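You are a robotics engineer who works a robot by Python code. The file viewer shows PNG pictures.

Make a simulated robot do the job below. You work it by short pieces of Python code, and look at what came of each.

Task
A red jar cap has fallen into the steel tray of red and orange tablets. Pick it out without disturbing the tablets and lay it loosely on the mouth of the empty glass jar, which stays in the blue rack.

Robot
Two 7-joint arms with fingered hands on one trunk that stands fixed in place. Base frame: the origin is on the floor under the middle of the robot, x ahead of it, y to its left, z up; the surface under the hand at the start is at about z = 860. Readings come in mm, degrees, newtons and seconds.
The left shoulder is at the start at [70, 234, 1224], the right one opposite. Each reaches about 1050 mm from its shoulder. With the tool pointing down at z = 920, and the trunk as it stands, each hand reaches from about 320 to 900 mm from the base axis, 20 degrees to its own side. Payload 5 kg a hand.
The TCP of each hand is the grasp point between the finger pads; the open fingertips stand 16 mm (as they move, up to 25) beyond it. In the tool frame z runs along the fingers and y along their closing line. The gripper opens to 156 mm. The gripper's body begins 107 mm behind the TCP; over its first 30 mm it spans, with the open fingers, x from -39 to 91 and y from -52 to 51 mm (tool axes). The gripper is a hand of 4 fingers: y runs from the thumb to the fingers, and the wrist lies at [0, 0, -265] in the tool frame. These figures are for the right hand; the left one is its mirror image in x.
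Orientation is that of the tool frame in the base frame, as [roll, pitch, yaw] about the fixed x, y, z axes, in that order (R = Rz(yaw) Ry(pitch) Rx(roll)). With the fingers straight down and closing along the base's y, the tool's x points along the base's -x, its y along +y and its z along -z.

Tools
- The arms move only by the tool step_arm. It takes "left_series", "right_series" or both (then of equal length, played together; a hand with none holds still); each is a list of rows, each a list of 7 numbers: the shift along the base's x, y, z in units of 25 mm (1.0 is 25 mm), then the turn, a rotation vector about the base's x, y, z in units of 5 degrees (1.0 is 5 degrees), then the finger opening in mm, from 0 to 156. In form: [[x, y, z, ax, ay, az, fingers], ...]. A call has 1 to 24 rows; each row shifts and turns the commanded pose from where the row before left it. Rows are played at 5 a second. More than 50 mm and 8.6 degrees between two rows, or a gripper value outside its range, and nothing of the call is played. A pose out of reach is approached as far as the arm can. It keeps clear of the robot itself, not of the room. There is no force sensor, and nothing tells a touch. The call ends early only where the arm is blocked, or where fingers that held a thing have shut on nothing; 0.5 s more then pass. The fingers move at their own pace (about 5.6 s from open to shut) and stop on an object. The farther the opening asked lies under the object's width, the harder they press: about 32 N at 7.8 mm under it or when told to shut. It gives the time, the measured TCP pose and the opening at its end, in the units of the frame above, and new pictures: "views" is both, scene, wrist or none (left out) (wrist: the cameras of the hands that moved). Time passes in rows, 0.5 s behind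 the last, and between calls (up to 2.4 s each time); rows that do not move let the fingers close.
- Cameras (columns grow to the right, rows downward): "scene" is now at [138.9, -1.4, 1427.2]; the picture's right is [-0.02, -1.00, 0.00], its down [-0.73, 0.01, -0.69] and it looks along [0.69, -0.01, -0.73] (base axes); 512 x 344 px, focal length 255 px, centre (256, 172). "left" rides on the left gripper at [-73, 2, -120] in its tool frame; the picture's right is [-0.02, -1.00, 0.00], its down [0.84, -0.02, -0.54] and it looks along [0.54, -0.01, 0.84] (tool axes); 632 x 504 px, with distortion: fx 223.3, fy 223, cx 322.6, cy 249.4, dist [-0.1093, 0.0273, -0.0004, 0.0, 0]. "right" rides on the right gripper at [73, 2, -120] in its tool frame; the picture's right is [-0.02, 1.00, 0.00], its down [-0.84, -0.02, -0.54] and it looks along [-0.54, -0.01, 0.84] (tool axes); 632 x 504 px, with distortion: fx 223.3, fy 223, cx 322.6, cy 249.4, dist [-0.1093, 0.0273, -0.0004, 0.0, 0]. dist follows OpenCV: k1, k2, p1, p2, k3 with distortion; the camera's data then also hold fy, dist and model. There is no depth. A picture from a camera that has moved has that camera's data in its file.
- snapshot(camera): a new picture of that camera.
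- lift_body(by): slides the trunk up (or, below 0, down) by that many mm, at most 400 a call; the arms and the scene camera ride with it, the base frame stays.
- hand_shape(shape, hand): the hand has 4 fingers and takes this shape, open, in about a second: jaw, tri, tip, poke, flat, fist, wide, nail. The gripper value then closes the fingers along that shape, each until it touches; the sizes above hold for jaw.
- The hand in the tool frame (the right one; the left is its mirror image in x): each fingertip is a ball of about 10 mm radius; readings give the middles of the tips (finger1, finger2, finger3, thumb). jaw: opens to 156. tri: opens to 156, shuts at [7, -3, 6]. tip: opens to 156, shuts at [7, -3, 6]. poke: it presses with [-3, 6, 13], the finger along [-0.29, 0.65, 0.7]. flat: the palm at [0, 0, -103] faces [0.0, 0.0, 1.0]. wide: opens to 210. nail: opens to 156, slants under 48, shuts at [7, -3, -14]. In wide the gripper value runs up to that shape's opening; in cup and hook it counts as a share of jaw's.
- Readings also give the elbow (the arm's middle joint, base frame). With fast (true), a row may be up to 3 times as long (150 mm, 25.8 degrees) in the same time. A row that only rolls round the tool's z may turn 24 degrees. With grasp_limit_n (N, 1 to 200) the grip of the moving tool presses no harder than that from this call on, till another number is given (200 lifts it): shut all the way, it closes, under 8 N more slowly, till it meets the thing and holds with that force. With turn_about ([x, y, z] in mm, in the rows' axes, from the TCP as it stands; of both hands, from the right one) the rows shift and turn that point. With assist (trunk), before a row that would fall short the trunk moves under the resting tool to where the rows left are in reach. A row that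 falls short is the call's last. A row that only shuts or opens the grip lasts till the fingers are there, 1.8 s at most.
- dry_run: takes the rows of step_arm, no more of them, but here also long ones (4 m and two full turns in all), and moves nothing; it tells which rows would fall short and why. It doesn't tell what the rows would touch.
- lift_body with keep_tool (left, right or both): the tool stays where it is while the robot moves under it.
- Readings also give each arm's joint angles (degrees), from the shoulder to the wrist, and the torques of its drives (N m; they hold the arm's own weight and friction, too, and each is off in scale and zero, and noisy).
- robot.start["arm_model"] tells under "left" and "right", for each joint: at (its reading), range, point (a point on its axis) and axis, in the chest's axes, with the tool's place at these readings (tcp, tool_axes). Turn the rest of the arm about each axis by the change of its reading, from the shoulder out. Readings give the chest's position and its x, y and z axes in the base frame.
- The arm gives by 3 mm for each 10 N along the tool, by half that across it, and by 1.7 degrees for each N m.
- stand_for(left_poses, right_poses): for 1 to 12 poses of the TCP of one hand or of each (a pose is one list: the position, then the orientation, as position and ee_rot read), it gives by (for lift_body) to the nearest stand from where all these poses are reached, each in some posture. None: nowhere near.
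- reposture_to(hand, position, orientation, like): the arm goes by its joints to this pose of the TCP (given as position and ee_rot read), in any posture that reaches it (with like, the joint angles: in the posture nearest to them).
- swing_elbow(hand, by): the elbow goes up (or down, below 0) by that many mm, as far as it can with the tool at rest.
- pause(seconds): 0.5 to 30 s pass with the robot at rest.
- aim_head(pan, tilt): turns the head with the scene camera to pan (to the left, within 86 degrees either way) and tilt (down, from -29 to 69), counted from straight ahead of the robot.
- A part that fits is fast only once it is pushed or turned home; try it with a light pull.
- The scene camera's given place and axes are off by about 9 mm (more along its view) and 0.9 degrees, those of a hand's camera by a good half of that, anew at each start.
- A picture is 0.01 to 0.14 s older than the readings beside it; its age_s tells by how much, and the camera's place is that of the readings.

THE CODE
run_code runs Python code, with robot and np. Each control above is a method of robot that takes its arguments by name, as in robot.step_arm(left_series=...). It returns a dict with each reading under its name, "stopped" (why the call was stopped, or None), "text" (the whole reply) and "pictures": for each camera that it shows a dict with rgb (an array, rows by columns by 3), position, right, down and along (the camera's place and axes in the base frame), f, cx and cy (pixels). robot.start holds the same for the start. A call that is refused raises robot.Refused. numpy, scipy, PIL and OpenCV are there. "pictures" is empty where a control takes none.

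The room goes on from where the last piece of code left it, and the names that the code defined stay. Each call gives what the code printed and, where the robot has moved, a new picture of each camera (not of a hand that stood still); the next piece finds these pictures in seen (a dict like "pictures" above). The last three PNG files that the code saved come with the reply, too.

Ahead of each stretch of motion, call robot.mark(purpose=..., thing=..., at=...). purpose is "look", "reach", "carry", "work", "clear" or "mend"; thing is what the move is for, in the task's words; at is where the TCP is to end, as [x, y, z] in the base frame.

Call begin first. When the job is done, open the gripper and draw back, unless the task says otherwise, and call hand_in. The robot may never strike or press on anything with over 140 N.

Request:
begin()

```text
The code runs in /workdir/runs/start0.
clock: 0.0
left_position: [570.7, 232.2, 1158.7]
left_ee_rot: [179.9, -0.1, 180.0]
left_gripper_width: 155.8
left_shape: jaw
left_fingertips: [[-22.2, 87.4, 5.9], [21.8, 88.2, 5.6], [21.8, -88.1, 5.9], [-21.7, -88.3, 5.6]]
left_joint angles: [91.3, 54.5, -65.8, 93.2, -87.6, 115.2, -50.6]
left_joint torques: [23.7, -1.53, 12.18, -1.73, 1.13, 0.03, -0.11]
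left_elbow: [296.7, 501.0, 1242.9]
right_position: [560.8, -257.8, 1120.8]
right_ee_rot: [180.0, -0.1, -180.0]
right_gripper_width: 155.9
right_shape: jaw
right_fingertips: [[21.2, 87.2, 6.3], [-22.0, 87.6, 5.6], [-21.6, -87.5, 6.3], [21.6, -86.7, 6.2]]
right_joint angles: [80.7, 58.4, -57.3, 97.7, -91.8, 115.2, 127.5]
right_joint torques: [34.15, 1.14, 10.04, 2.02, 0.72, 0.2, 0.07]
right_elbow: [277.9, -520.3, 1209.7]
trunk travel left (down, up): [-610.0, 330.0]
chest position: [1.2, -0.5, 1222.8]
chest axes: [[1.0, -0.0002, -0.0002], [0.0002, 1.0, 0.0], [0.0002, 0.0, 1.0]]
head pan, tilt: [-0.9, 46.7]
at 0 s; pictures: scene, right, left
```

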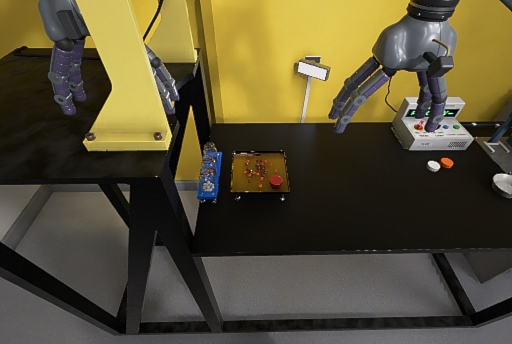

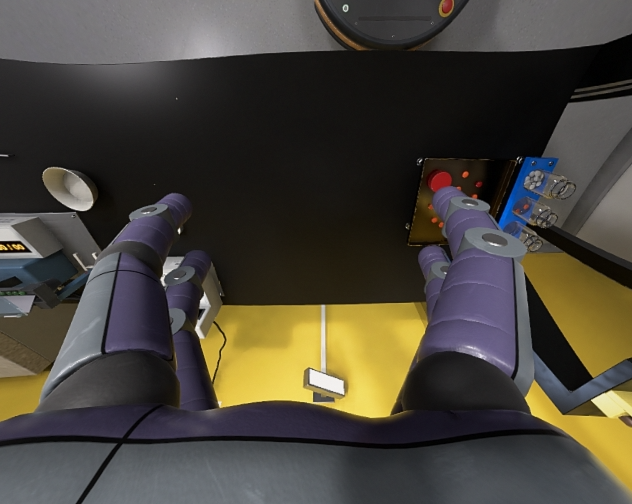

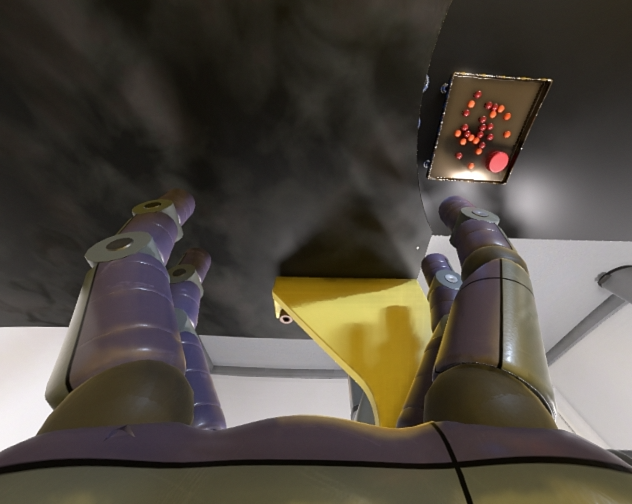

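```python
from PIL import Image
import cv2
P=robot.start['pictures']
for k,v in P.items():
    print(k,{a:b for a,b in v.items() if a!='rgb'})
def crop(p,box,s,name):
    im=Image.fromarray(np.asarray(p['rgb']).astype('uint8')).crop(box)
    im=im.resize((im.width*s,im.height*s),Image.BICUBIC); im.save(name)
crop(P['scene'],(185,130,305,215),9,'a.png')
crop(P['right'],(395,135,595,275),5,'b.png')
crop(P['left'],(410,55,570,200),6,'c.png')
print(robot.start.keys())
print(robot.start['arm_model'])
```

```text
scene {'position': array([ 1.3890e+02, -1.4000e+00,  1.4272e+03]), 'right': array([-0.0153, -0.9999,  0.    ]), 'down': array([-0.7281,  0.0112, -0.6854]), 'along': array([ 0.6853, -0.0105, -0.7281]), 'f': 254.7, 'cx': 256.0, 'cy': 172.0, 'age_s': 0.036}
right {'position': array([ 486.3, -256.3, 1242.3]), 'right': array([ 2.310e-02,  9.997e-01, -2.000e-04]), 'down': array([ 0.8389, -0.0194,  0.5441]), 'along': array([ 0.5439, -0.0127, -0.839 ]), 'f': 223.3, 'cx': 322.6, 'cy': 249.4, 'fy': 223.0, 'dist': array([-0.1093,  0.0273, -0.0004,  0.    ,  0.    ]), 'model': 'radial', 'age_s': 0.043}
left {'position': array([ 646.4,  233.9, 1279.3]), 'right': array([ 2.430e-02, -9.997e-01, -3.000e-04]), 'down': array([-0.8376, -0.0205,  0.5459]), 'along': array([-0.5458, -0.013 , -0.8378]), 'f': 223.3, 'cx': 322.6, 'cy': 249.4, 'fy': 223.0, 'dist': array([-0.1093,  0.0273, -0.0004,  0.    ,  0.    ]), 'model': 'radial', 'age_s': 0.042}
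dict_keys(['stopped', 'text', 'clock', 'left_position', 'left_ee_rot', 'left_gripper_width', 'left_shape', 'left_fingertips', 'left_joint angles', 'left_joint torques', 'left_elbow', 'right_position', 'right_ee_rot', 'right_gripper_width', 'right_shape', 'right_fingertips', 'right_joint angles', 'right_joint torques', 'right_elbow', 'trunk travel left (down, up)', 'chest position', 'chest axes', 'head pan, tilt', 'pictures', 'arm_model'])
{'left': {'at': [91.32, 54.52, -65.82, 93.19, -87.65, 115.16, -50.64], 'range': [[-66.0, 170.0], [-23.0, 147.0], [-147.0, 147.0], [2.0, 144.0], [-164.0, 164.0], [-115.0, 115.0], [-172.0, 172.0]], 'point': [[69.8, 157.0, 0.1], [69.8, 233.6, 0.1], [131.0, 319.5, 1.5], [297.8, 502.4, 18.8], [412.8, 450.5, 77.6], [570.8, 233.1, 199.8], [570.9, 233.1, 144.8]], 'axis': [[0.0, -1.0, 0.0], [-0.0232, 0.0, 0.9997], [-0.5802, -0.8143, -0.0134], [0.3546, -0.2377, -0.9043], [-0.6998, 0.5739, -0.4253], [0.6341, 0.7732, 0.0], [-0.0001, 0.0001, 1.0]], 'slides': [False, False, False, False, False, False, False], 'tcp': [570.9, 233.1, -64.8], 'tool_axes': [[-1.0, 0.0, -0.0001], [0.0, 1.0, -0.0001], [0.0001, -0.0001, -1.0]]}, 'right': {'at': [80.67, 58.43, -57.25, 97.71, -91.78, 115.16, 127.47], 'range': [[-66.0, 170.0], [-23.0, 147.0], [-147.0, 147.0], [2.0, 144.0], [-164.0, 164.0], [-115.0, 115.0], [-172.0, 172.0]], 'point': [[69.8, -157.0, 0.1], [69.8, -233.6, 0.1], [124.3, -323.4, -8.8], [277.4, -518.5, -16.0], [394.8, -469.8, 40.6], [560.0, -257.8, 162.8], [560.0, -257.8, 107.8]], 'axis': [[0.0, -1.0, 0.0], [-0.162, 0.0, -0.9868], [0.5166, -0.852, -0.0848], [-0.3186, -0.2832, 0.9046], [0.7183, 0.5506, 0.4253], [-0.6083, 0.7937, -0.0002], [0.0002, -0.0001, -1.0]], 'slides': [False, False, False, False, False, False, False], 'tcp': [560.1, -257.8, -101.8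], 'tool_axes': [[-1.0, 0.0, -0.0002], [0.0, 1.0, -0.0001], [0.0002, -0.0001, -1.0]]}}
at 0 s; pictures: a.png, b.png, c.png
```

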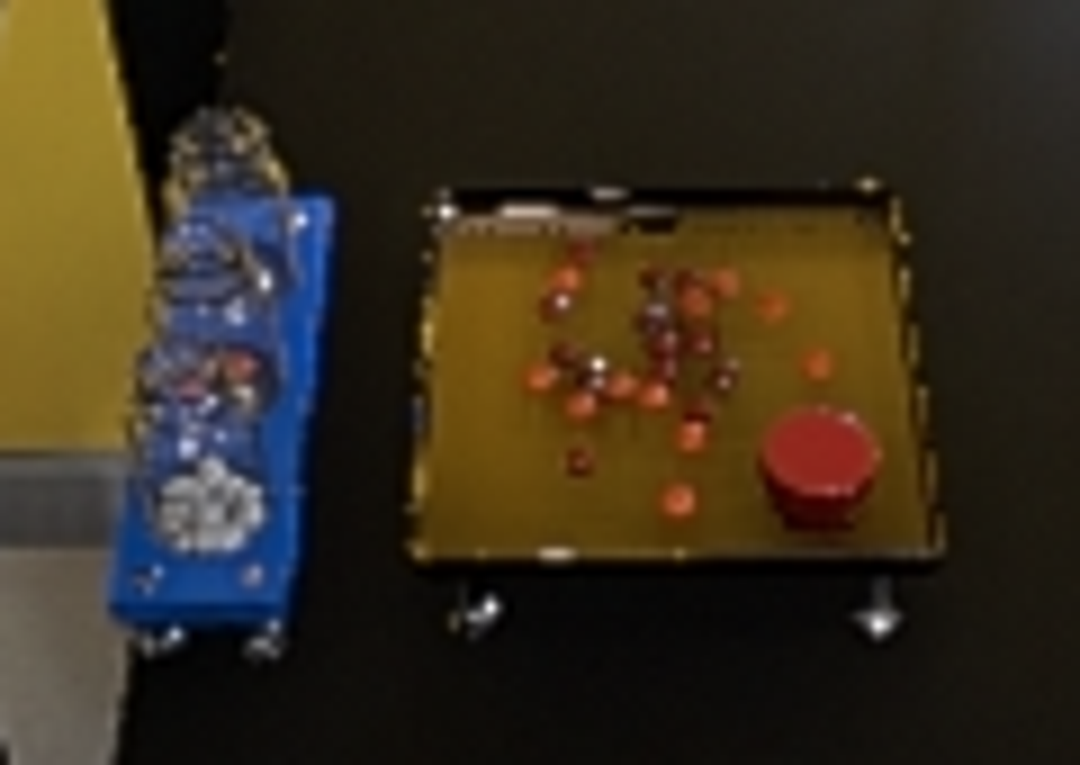

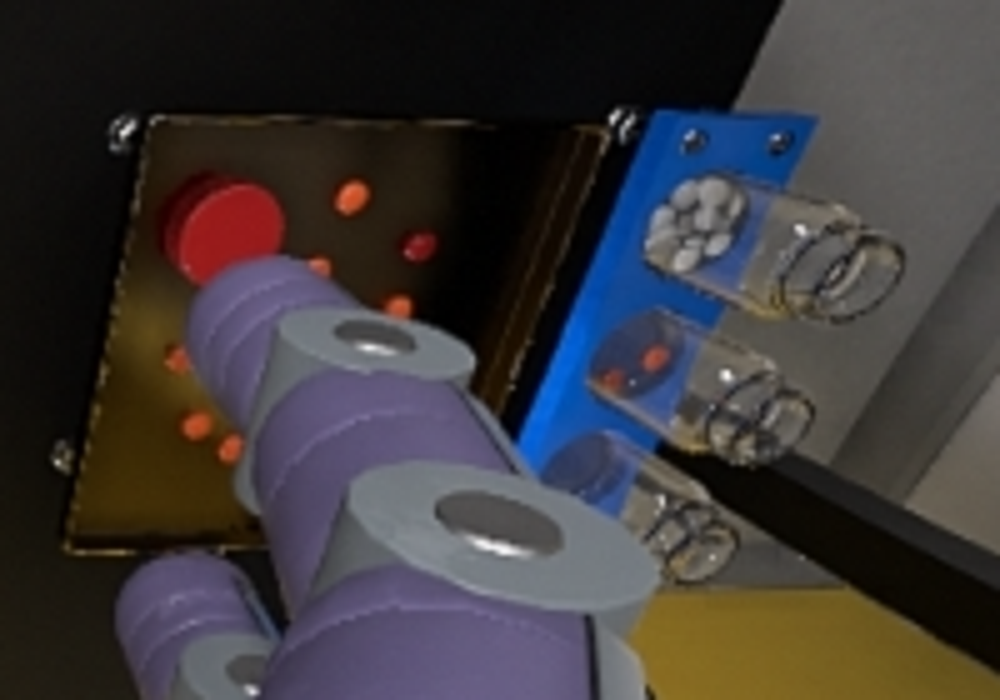

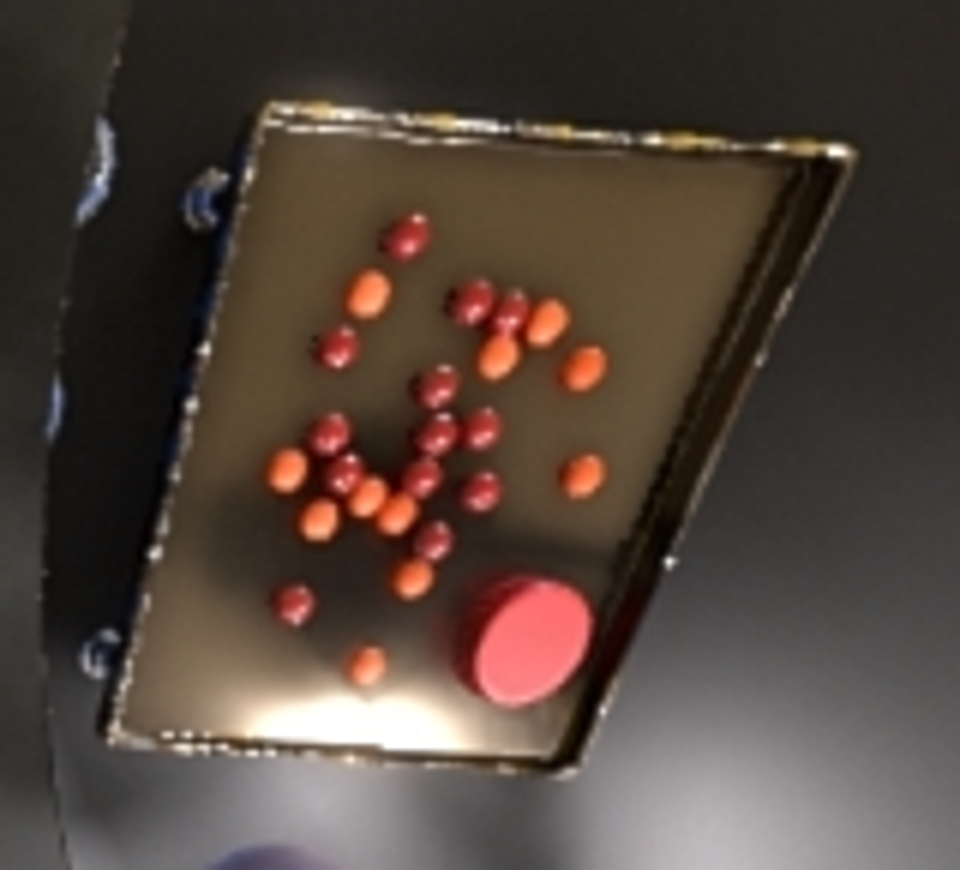

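```python
def ray(p,u,v):
    if 'dist' in p and p.get('dist') is not None:
        K=np.array([[p['f'],0,p['cx']],[0,p['fy'],p['cy']],[0,0,1]])
        x,y=cv2.undistortPointsIter(np.array([[[u,v]]],float),K,np.array(p['dist']),None,None,(3,100,1e-9))[0,0]
    else:
        x=(u-p['cx'])/p['f'];y=(v-p['cy'])/p['f']
    d=np.array(p['along'])+x*np.array(p['right'])+y*np.array(p['down'])
    return np.array(p['position']),d/np.linalg.norm(d)
def proj(p,X):
    X=np.atleast_2d(X)-np.array(p['position'])
    c=np.stack([X@p['right'],X@p['down'],X@p['along']],1)
    x=c[:,0]/c[:,2];y=c[:,1]/c[:,2]
    if p.get('dist') is not None:
        k1,k2,p1,p2,k3=p['dist'];r2=x*x+y*y;s=1+k1*r2+k2*r2**2
        x,y=x*s+2*p1*x*y+p2*(r2+2*x*x),y*s+p1*(r2+2*y*y)+2*p2*x*y
    return np.stack([p['cx']+p['f']*x,p['cy']+p.get('fy',p['f'])*y],1)
def tri(*obs):
    A=np.zeros((3,3));b=np.zeros(3);R=[]
    for p,u,v in obs:
        o,d=ray(p,u,v);M=np.eye(3)-np.outer(d,d);A+=M;b+=M@o;R.append((o,M))
    X=np.linalg.solve(A,b)
    return X.round(1),[round(float(np.linalg.norm(M@(X-o))),1) for o,M in R]
def onz(p,u,v,z):
    o,d=ray(p,u,v);return (o+d*(z-o[2])/d[2]).round(1)
S,Rr,L=P['scene'],P['right'],P['left']
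s=lambda x,y:(S,185+x/9-.5,130+y/9-.5)
r=lambda x,y:(Rr,395+x/5-.5,135+y/5-.5)
l=lambda x,y:(L,410+x/6-.5,55+y/6-.5)
print('cap',tri(s(820,453),r(231,232),l(533,642)), tri(r(231,232),l(533,642)))
print('tray NR',tri(s(940,556),r(150,118),l(575,772)))
print('tray NL',tri(s(412,556),r(608,127),l(112,738)))
print('tray FR',tri(s(892,190),r(68,548),l(853,150)))
print('tray FL',tri(s(437,195),l(272,106)))
print('tab',tri(s(679,500),r(352,197),l(367,665)))
print('tab',tri(s(580,461),r(419,246),l(294,605)))
print('tab',tri(s(772,305),r(197,426),l(585,368)))
print('foot NR',tri(s(878,622),r(124,132)))
print('foot NL',tri(s(478,612),r(622,122),l(100,655)))
print('rack NR',tri(s(288,605),r(657,112)))
print('rack NL',tri(s(112,605),r(817,117)))
print('jar far mouth',tri(s(220,140),r(705,548)))
print('jar mid mouth',tri(s(205,258),r(772,426)))
print('jar near mouth',tri(s(185,380),r(860,272)))
crop(P['scene'],(0,0,256,220),4,'a.png')
crop(P['scene'],(195,135,235,185),20,'b.png')
crop(P['right'],(490,160,590,260),10,'c.png')
```

```text
cap (array([588.9, -66.6, 905. ]), [9.8, 9.3, 1.7]) (array([585.5, -71.2, 897.2]), [1.0, 1.0])
tray NR (array([553.2, -99.3, 902. ]), [8.4, 7.8, 2.4])
tray NL (array([553.9,  52.3, 902.8]), [10.3, 9.5, 1.8])
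tray FR (array([705.8, -98.4, 903.8]), [10.8, 9.2, 3.0])
tray FL (array([701.3,  57.8, 920.8]), [0.1, 0.1])
tab (array([578.5, -24. , 896.8]), [9.5, 8.8, 2.2])
tab (array([593.7,   4.8, 897.5]), [10.1, 9.2, 2.3])
tab (array([658.8, -57.1, 897.8]), [10.7, 9.3, 3.0])
foot NR (array([568.8, -86.4, 851.6]), [7.9, 7.9])
foot NL (array([559.6,  49.7, 884.8]), [8.6, 13.3, 12.2])
rack NR (array([556.6,  93.2, 874.2]), [10.9, 10.9])
rack NL (array([555.6, 146.3, 878.4]), [9.2, 9.2])
jar far mouth (array([690.8, 121.4, 940.9]), [10.8, 10.8])
jar mid mouth (array([642.3, 121.4, 938.2]), [8.6, 8.6])
jar near mouth (array([589.8, 120.5, 939.5]), [8.9, 8.9])
at 0 s; pictures: a.png, b.png, c.png
```

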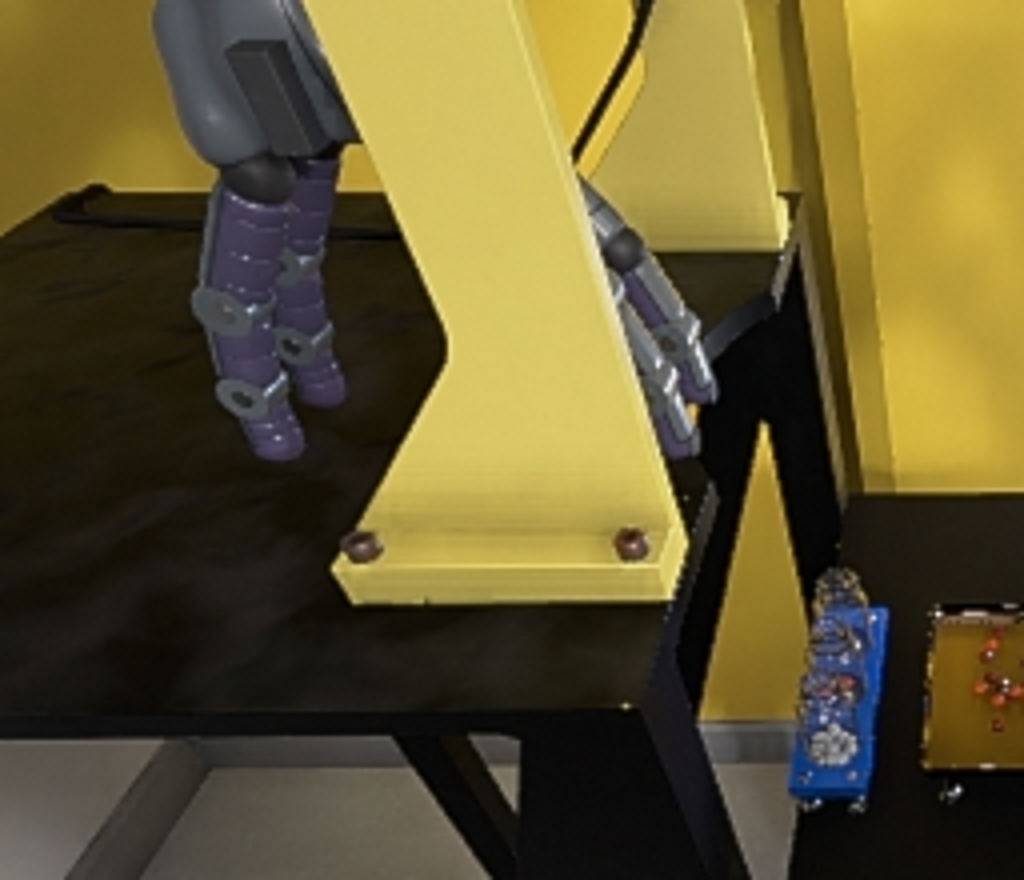

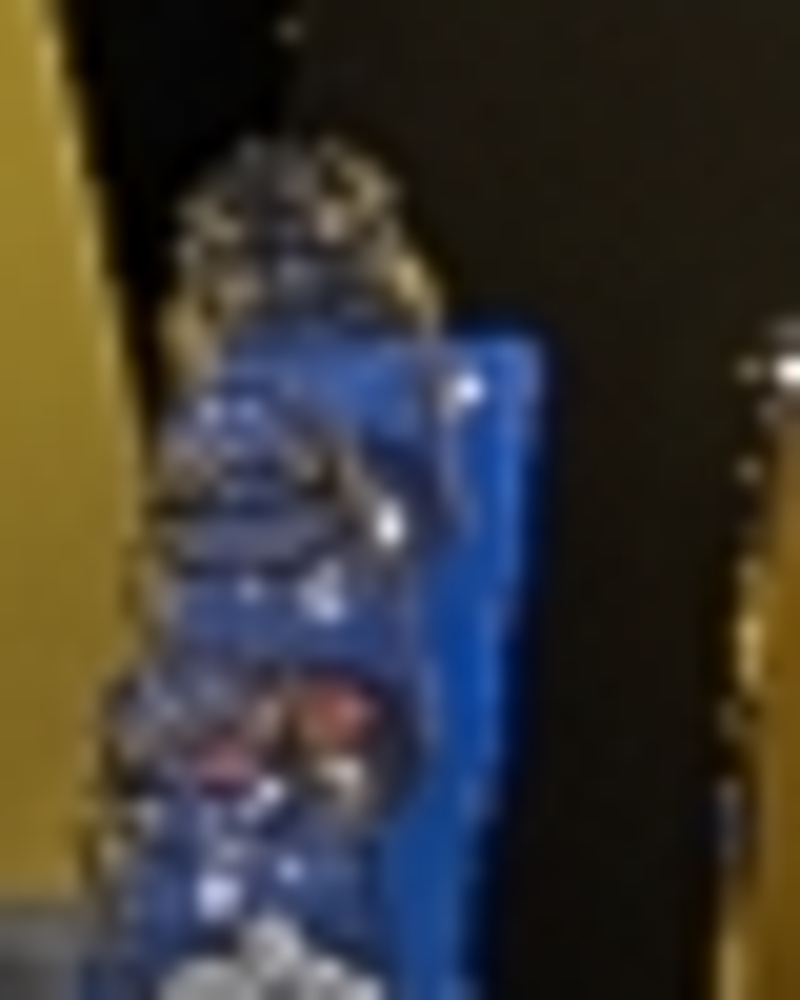

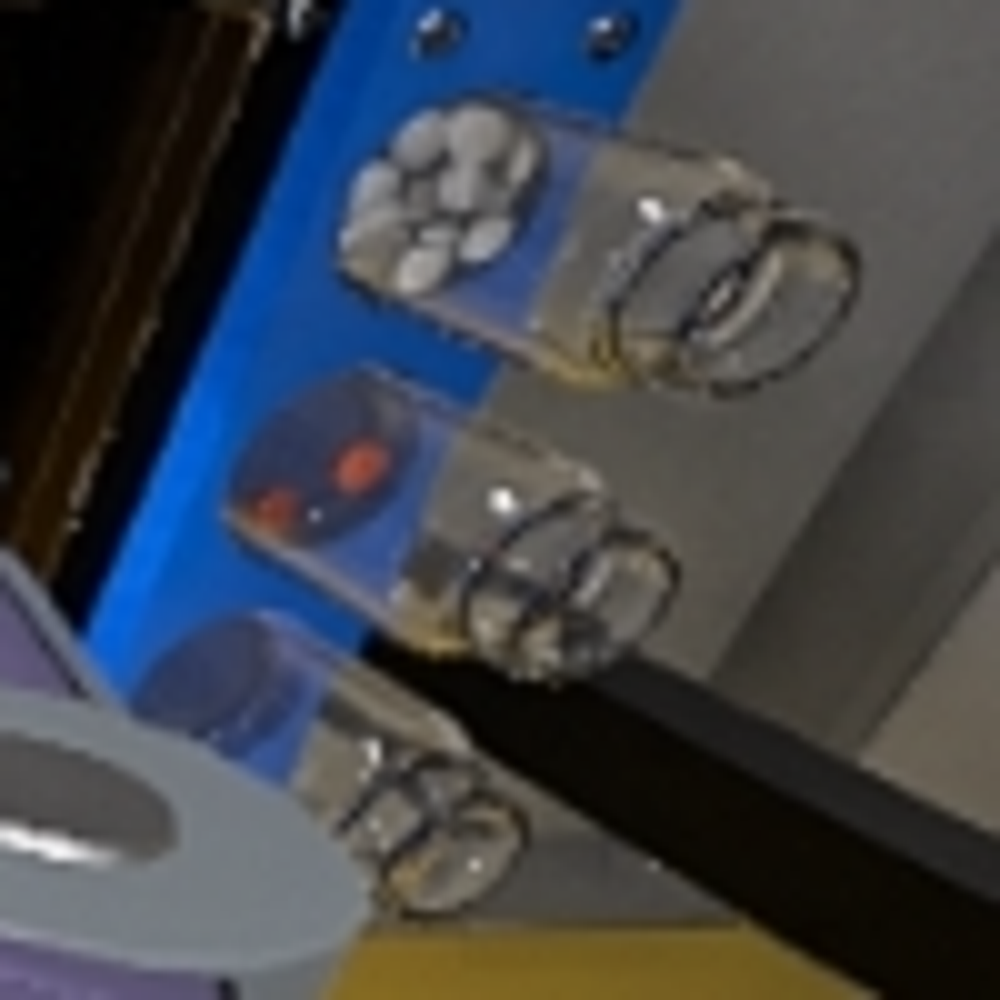

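```python
def crop2(p,box,s,name,gamma=1.0):
    a=np.asarray(p['rgb']).astype(float)/255
    im=Image.fromarray((a**gamma*255).astype('uint8')).crop(box)
    im=im.resize((im.width*s,im.height*s),Image.BICUBIC); im.save(name)
crop2(P['scene'],(70,20,270,344),3,'a.png',0.5)
crop2(P['left'],(250,200,490,440),4,'b.png',0.6)
crop2(P['right'],(400,20,632,440),3,'c.png',0.5)
```

```text
at 0 s; pictures: a.png, b.png, c.png
```

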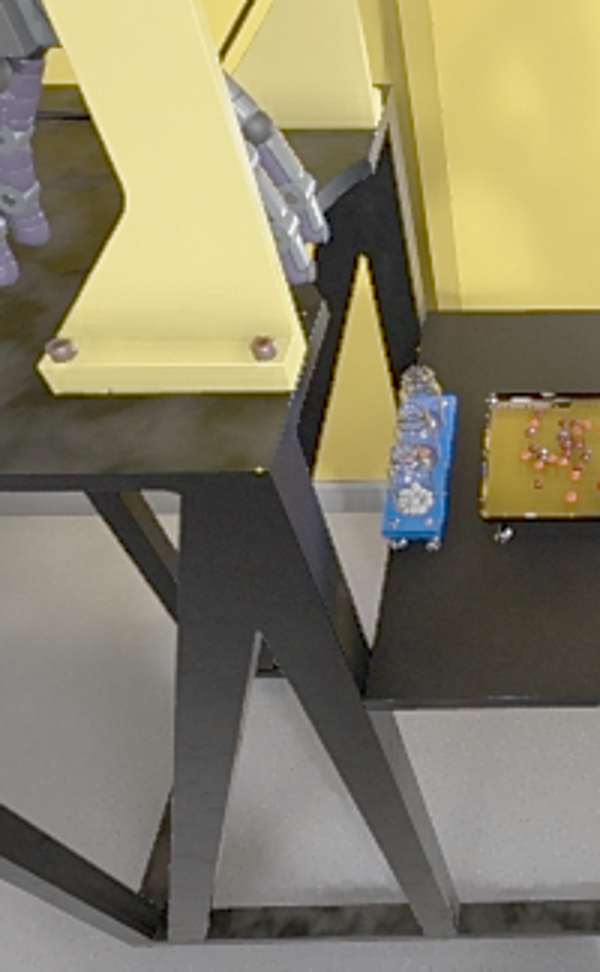

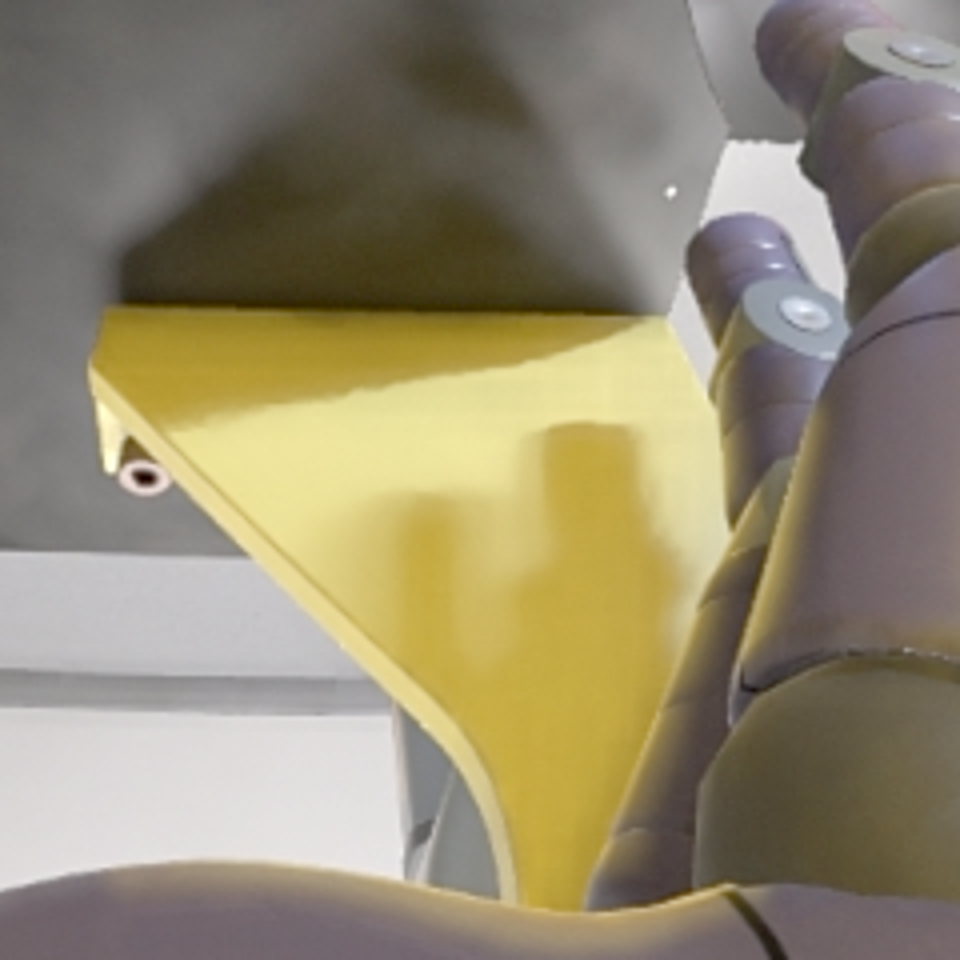

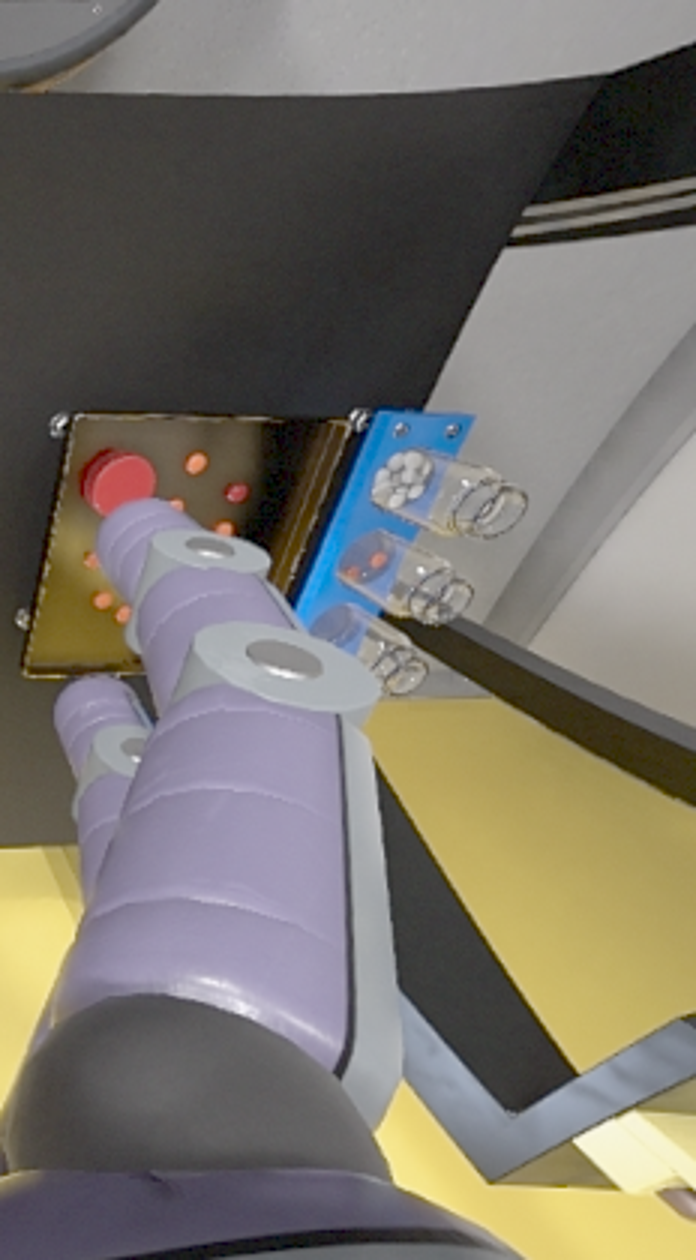

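```python
print('bolt',tri((S,361/4-.5,543/4-.5),(L,250+143/4-.5,200+477/4-.5)))
print('cut near corner',tri((S,70+322/3-.5,20+300/3-.5),(L,250+728/4-.5,200+130/4-.5)))
print('cut far corner',tri((S,70+372/3-.5,20+150/3-.5),(Rr,400+490/3-.5,20+1182/3-.5)))
for z in (1080,1100):
  print(z)
  for u,v in [(431.5,232),(421,200),(417,160),(419,120),(424,85),(431,57),(440,28),(451,0),(417,279),(276,277)]:
    print(onz(L,u,v,z))
from scipy.spatial.transform import Rotation as Rot
def toolR(e): return Rot.from_euler('xyz',e,degrees=True).as_matrix()
st=robot.start
for h in ('left','right'):
    T=np.array(st[h+'_fingertips'])@toolR(st[h+'_ee_rot']).T+st[h+'_position']
    print(h,proj(S,T).round(1),proj(P[h],T).round(1))
crop2(P['scene'],(310,0,480,150),6,'a.png',0.7)
crop2(P['right'],(120,170,520,310),3,'b.png',0.7)
```

```text
bolt (array([ 485.5,  268.9, 1152.7]), [6.9, 6.9])
cut near corner (array([ 566.5,  148.6, 1129.5]), [1.7, 1.7])
cut far corner (array([ 941.2,  180.4, 1080.8]), [21.4, 21.4])
1080
[ 540.9  118.2 1080. ]
[ 575.1  138.5 1080. ]
[ 611.4  151.  1080. ]
[ 642.8  156.3 1080. ]
[ 667.2  157.6 1080. ]
[ 684.8  156.4 1080. ]
[ 701.   154.2 1080. ]
[ 714.4  151.2 1080. ]
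[ 477.1  117.1 1080. ]
[ 476.7  284.2 1080. ]
1100
[ 551.5  129.8 1100. ]
[ 582.2  148.  1100. ]
[ 614.9  159.3 1100. ]
[ 643.2  164.1 1100. ]
[ 665.1  165.3 1100. ]
[ 680.9  164.2 1100. ]
[ 695.6  162.2 1100. ]
[ 707.6  159.5 1100. ]
[ 494.1  128.8 1100. ]
[ 493.8  279.2 1100. ]
left [[ 91.4 102.3]
 [ 80.8 114.8]
 [175.4 114.2]
 [179.8 101.7]] [[184.1 208.1]
 [200.9 264.6]
 [440.5 268.8]
 [461.4 215.1]]
right [[338.4 131.9]
 [333.4 118.9]
 [416.4 118.5]
 [425.8 131.2]] [[460.  207.6]
 [443.4 263.2]
 [205.7 266.6]
 [186.9 212.9]]
at 0 s; pictures: a.png, b.png
```

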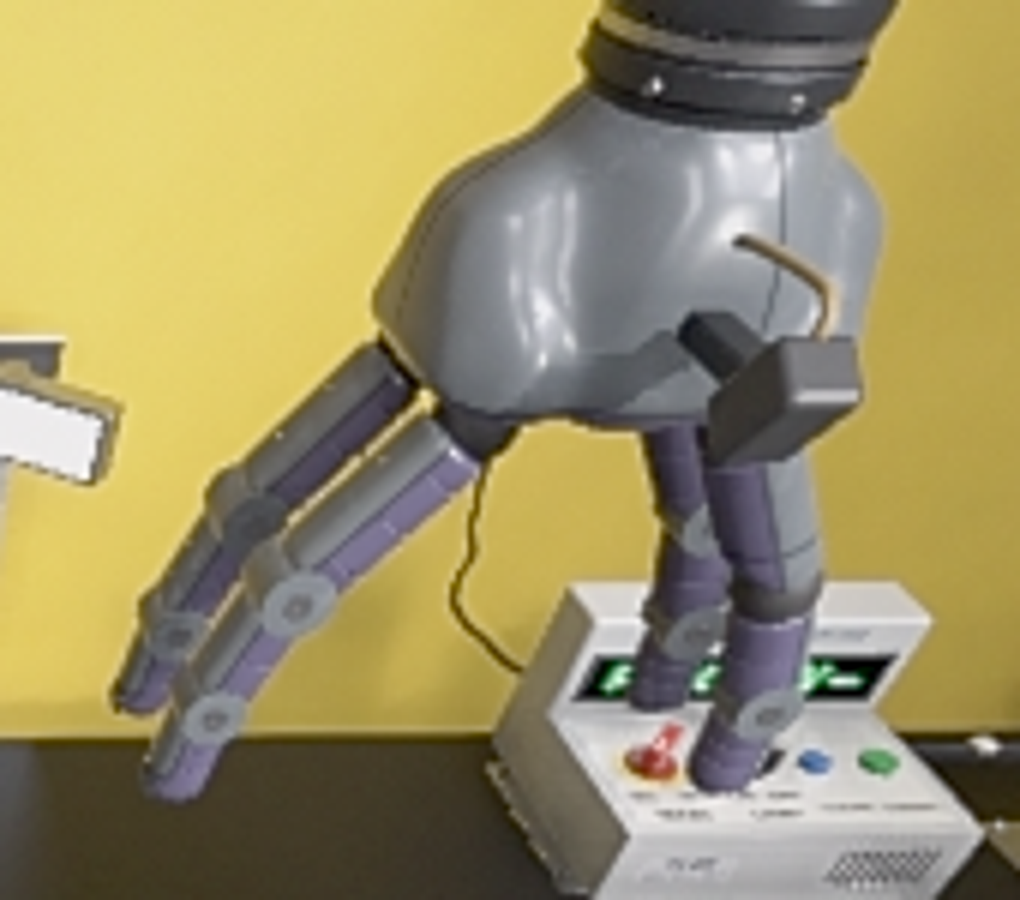

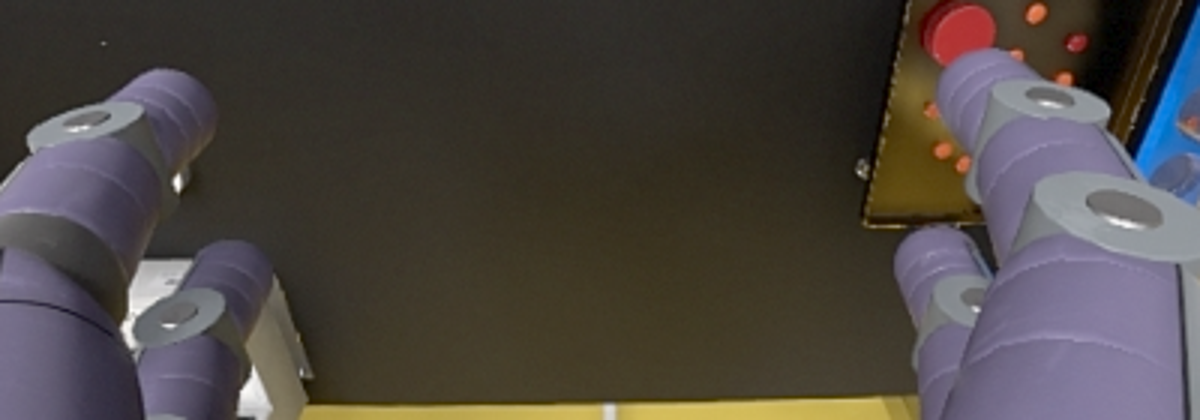

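```python
def Rtool(yaw,lean):
    R0=np.diag([-1.,1,-1])
    return Rot.from_euler('z',yaw,degrees=True).as_matrix()@Rot.from_euler('y',-lean,degrees=True).as_matrix()@R0
def eul(R): return Rot.from_matrix(R).as_euler('xyz',degrees=True).round(2).tolist()
print(Rtool(45,20).round(2))
print(robot.stand_for(right_poses=[[586,-70,900]+eul(Rtool(45,20)),[690,120,955]+eul(Rtool(45,20)),[690,120,1000]+eul(Rtool(45,20))])['text'])
robot.mark(purpose='reach',thing='red jar cap',at=[588,-68,900])
res=robot.hand_shape(shape='tip',hand='right')
print(res['text'])
```

```text
[[-0.66 -0.71  0.24]
 [-0.66  0.71  0.24]
 [-0.34  0.   -0.94]]
by: 0.0
clock: 0.9
left_position: [570.7, 232.4, 1158.7]
left_ee_rot: [179.9, -0.1, 180.0]
left_gripper_width: 155.8
left_shape: jaw
left_fingertips: [[-22.2, 87.4, 5.9], [21.8, 88.2, 5.6], [21.8, -88.1, 5.9], [-21.7, -88.3, 5.6]]
left_joint angles: [91.3, 54.5, -65.8, 93.2, -87.6, 115.2, -50.6]
left_joint torques: [23.84, -1.39, 12.44, -1.46, 1.04, 0.07, -0.08]
left_elbow: [296.7, 501.0, 1242.9]
right_position: [560.9, -257.5, 1120.7]
right_ee_rot: [180.0, -0.1, -180.0]
right_gripper_width: 155.9
right_shape: tip
right_fingertips: [[21.2, 87.2, 6.3], [-22.0, 87.6, 5.6], [-21.6, -87.5, 6.3], [21.6, -86.7, 6.2]]
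right_joint angles: [80.7, 58.4, -57.3, 97.7, -91.8, 115.2, 127.5]
right_joint torques: [33.8, 1.24, 9.93, 2.09, 0.71, 0.27, 0.19]
right_elbow: [277.9, -520.3, 1209.7]
trunk travel left (down, up): [-610.0, 330.0]
chest position: [1.2, -0.5, 1222.8]
chest axes: [[1.0, 0.0001, -0.0002], [-0.0001, 1.0, 0.0], [0.0002, 0.0, 1.0]]
head pan, tilt: [-0.9, 46.7]
at 1 s; pictures: scene
```

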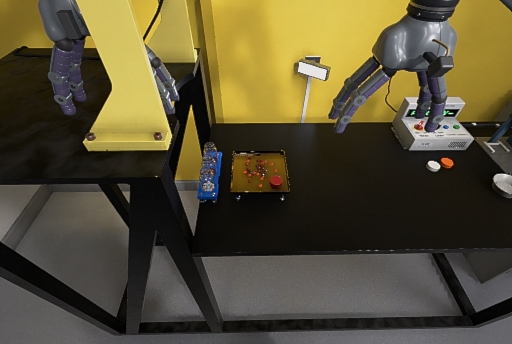

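```python
cur=res
LOG=[dict(st=robot.start,pics=P)]
def rows_to(pos,R,w,n,frm=None):
    p0=np.array(cur['right_position']) if frm is None else np.array(frm[0],float)
    R0=toolR(cur['right_ee_rot']) if frm is None else frm[1]
    dp=np.array(pos,float)-p0; rv=Rot.from_matrix(R@R0.T).as_rotvec(degrees=True)
    t=np.linspace(0,1,n+1); sm=3*t**2-2*t**3; d=np.diff(sm)
    return [[*(dp*k/25).tolist(),*(rv*k/5).tolist(),float(w)] for k in d]
def show(r):
    for k in ('stopped','clock','right_position','right_ee_rot','right_gripper_width','right_fingertips','right_joint angles','right_joint torques','right_elbow','left_position','chest position'): print(k,r.get(k))
def go(rows,**kw):
    global cur
    cur=robot.step_arm(right_series=rows,views='both',**kw); show(cur)
    pics=dict(cur['pictures']); pics['left']=robot.snapshot(camera='left')['pictures']['left']
    LOG.append(dict(st=cur,pics=pics)); return cur
tgt=[580,-85,1000]
rows=rows_to(tgt,Rtool(45,20),50,14)
print(robot.dry_run(right_series=rows)['text'])
robot.mark(purpose='reach',thing='red jar cap',at=tgt)
go(rows)
Image.fromarray(LOG[-1]['pics']['left']['rgb']).save('a.png')
```

```text
every row is in reach
right fingertips at the last pose, as now bent (base frame): [[505.0, -37.0, 988.0], [534.0, -8.0, 1003.0], [657.0, -131.0, 1003.0], [628.0, -160.0, 988.0]]
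stopped None
clock 4.1
right_position [579.7, -85.6, 1000.1]
right_ee_rot [179.8, 19.8, -135.3]
right_gripper_width 49.8
right_fingertips [[21.7, 34.3, 6.2], [-22.3, 33.9, 5.9], [-21.8, -35.9, 6.2], [21.4, -33.5, 6.1]]
right_joint angles [72.7, 54.4, -66.7, 109.8, -99.0, 82.1, 97.8]
right_joint torques [33.03, 1.95, 10.7, 2.8, 0.79, -0.31, 0.11]
right_elbow [294.1, -502.3, 1168.8]
left_position [570.9, 232.2, 1158.6]
chest position [1.2, -0.5, 1223.1]
at 4 s; pictures: scene, right, a.png
```

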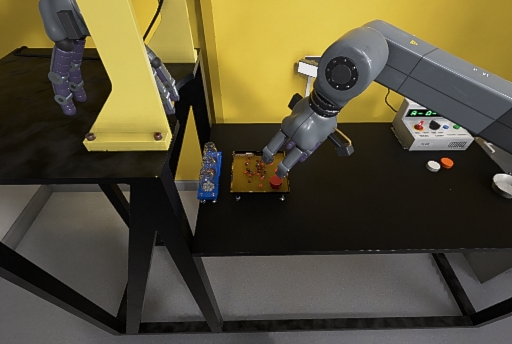

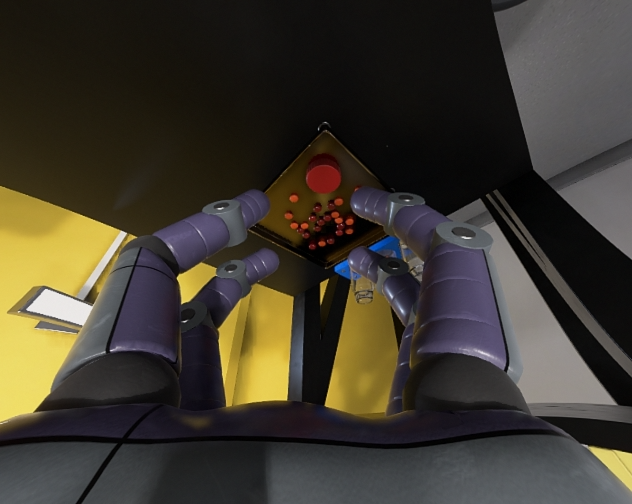

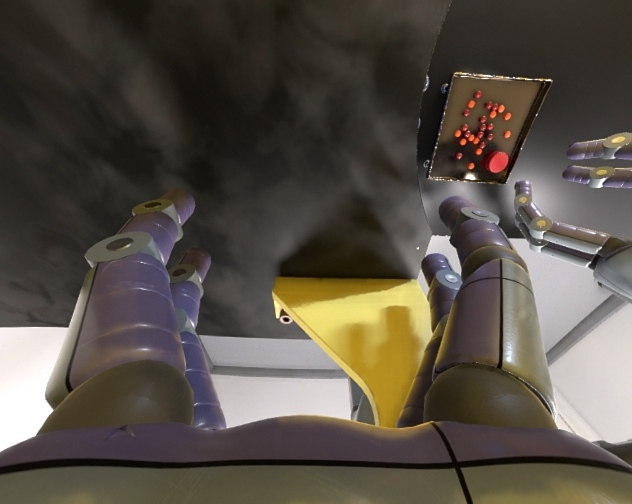

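```python
def tips(st,h='right'):
    return np.array(st[h+'_fingertips'])@toolR(st[h+'_ee_rot']).T+st[h+'_position']
Q=LOG[1]['pics']
crop2(Q['right'],(230,110,410,310),6,'a.png',0.6)
crop2(Q['left'],(490,120,632,250),7,'b.png',0.7)
crop2(Q['scene'],(225,120,325,210),10,'c.png',0.7)
for k in Q: print(k,proj(Q[k],tips(cur)).round(1))
```

```text
scene [[284.4 175.1]
 [271.7 161.7]
 [290.3 148.1]
 [301.9 160.6]]
right [[378.7 208.3]
 [371.4 266.2]
 [273.8 267.2]
 [267.7 211.3]]
left [[527.  205.2]
 [527.3 188. ]
 [583.2 151.4]
 [575.  174.4]]
at 4 s; pictures: a.png, b.png, c.png
```

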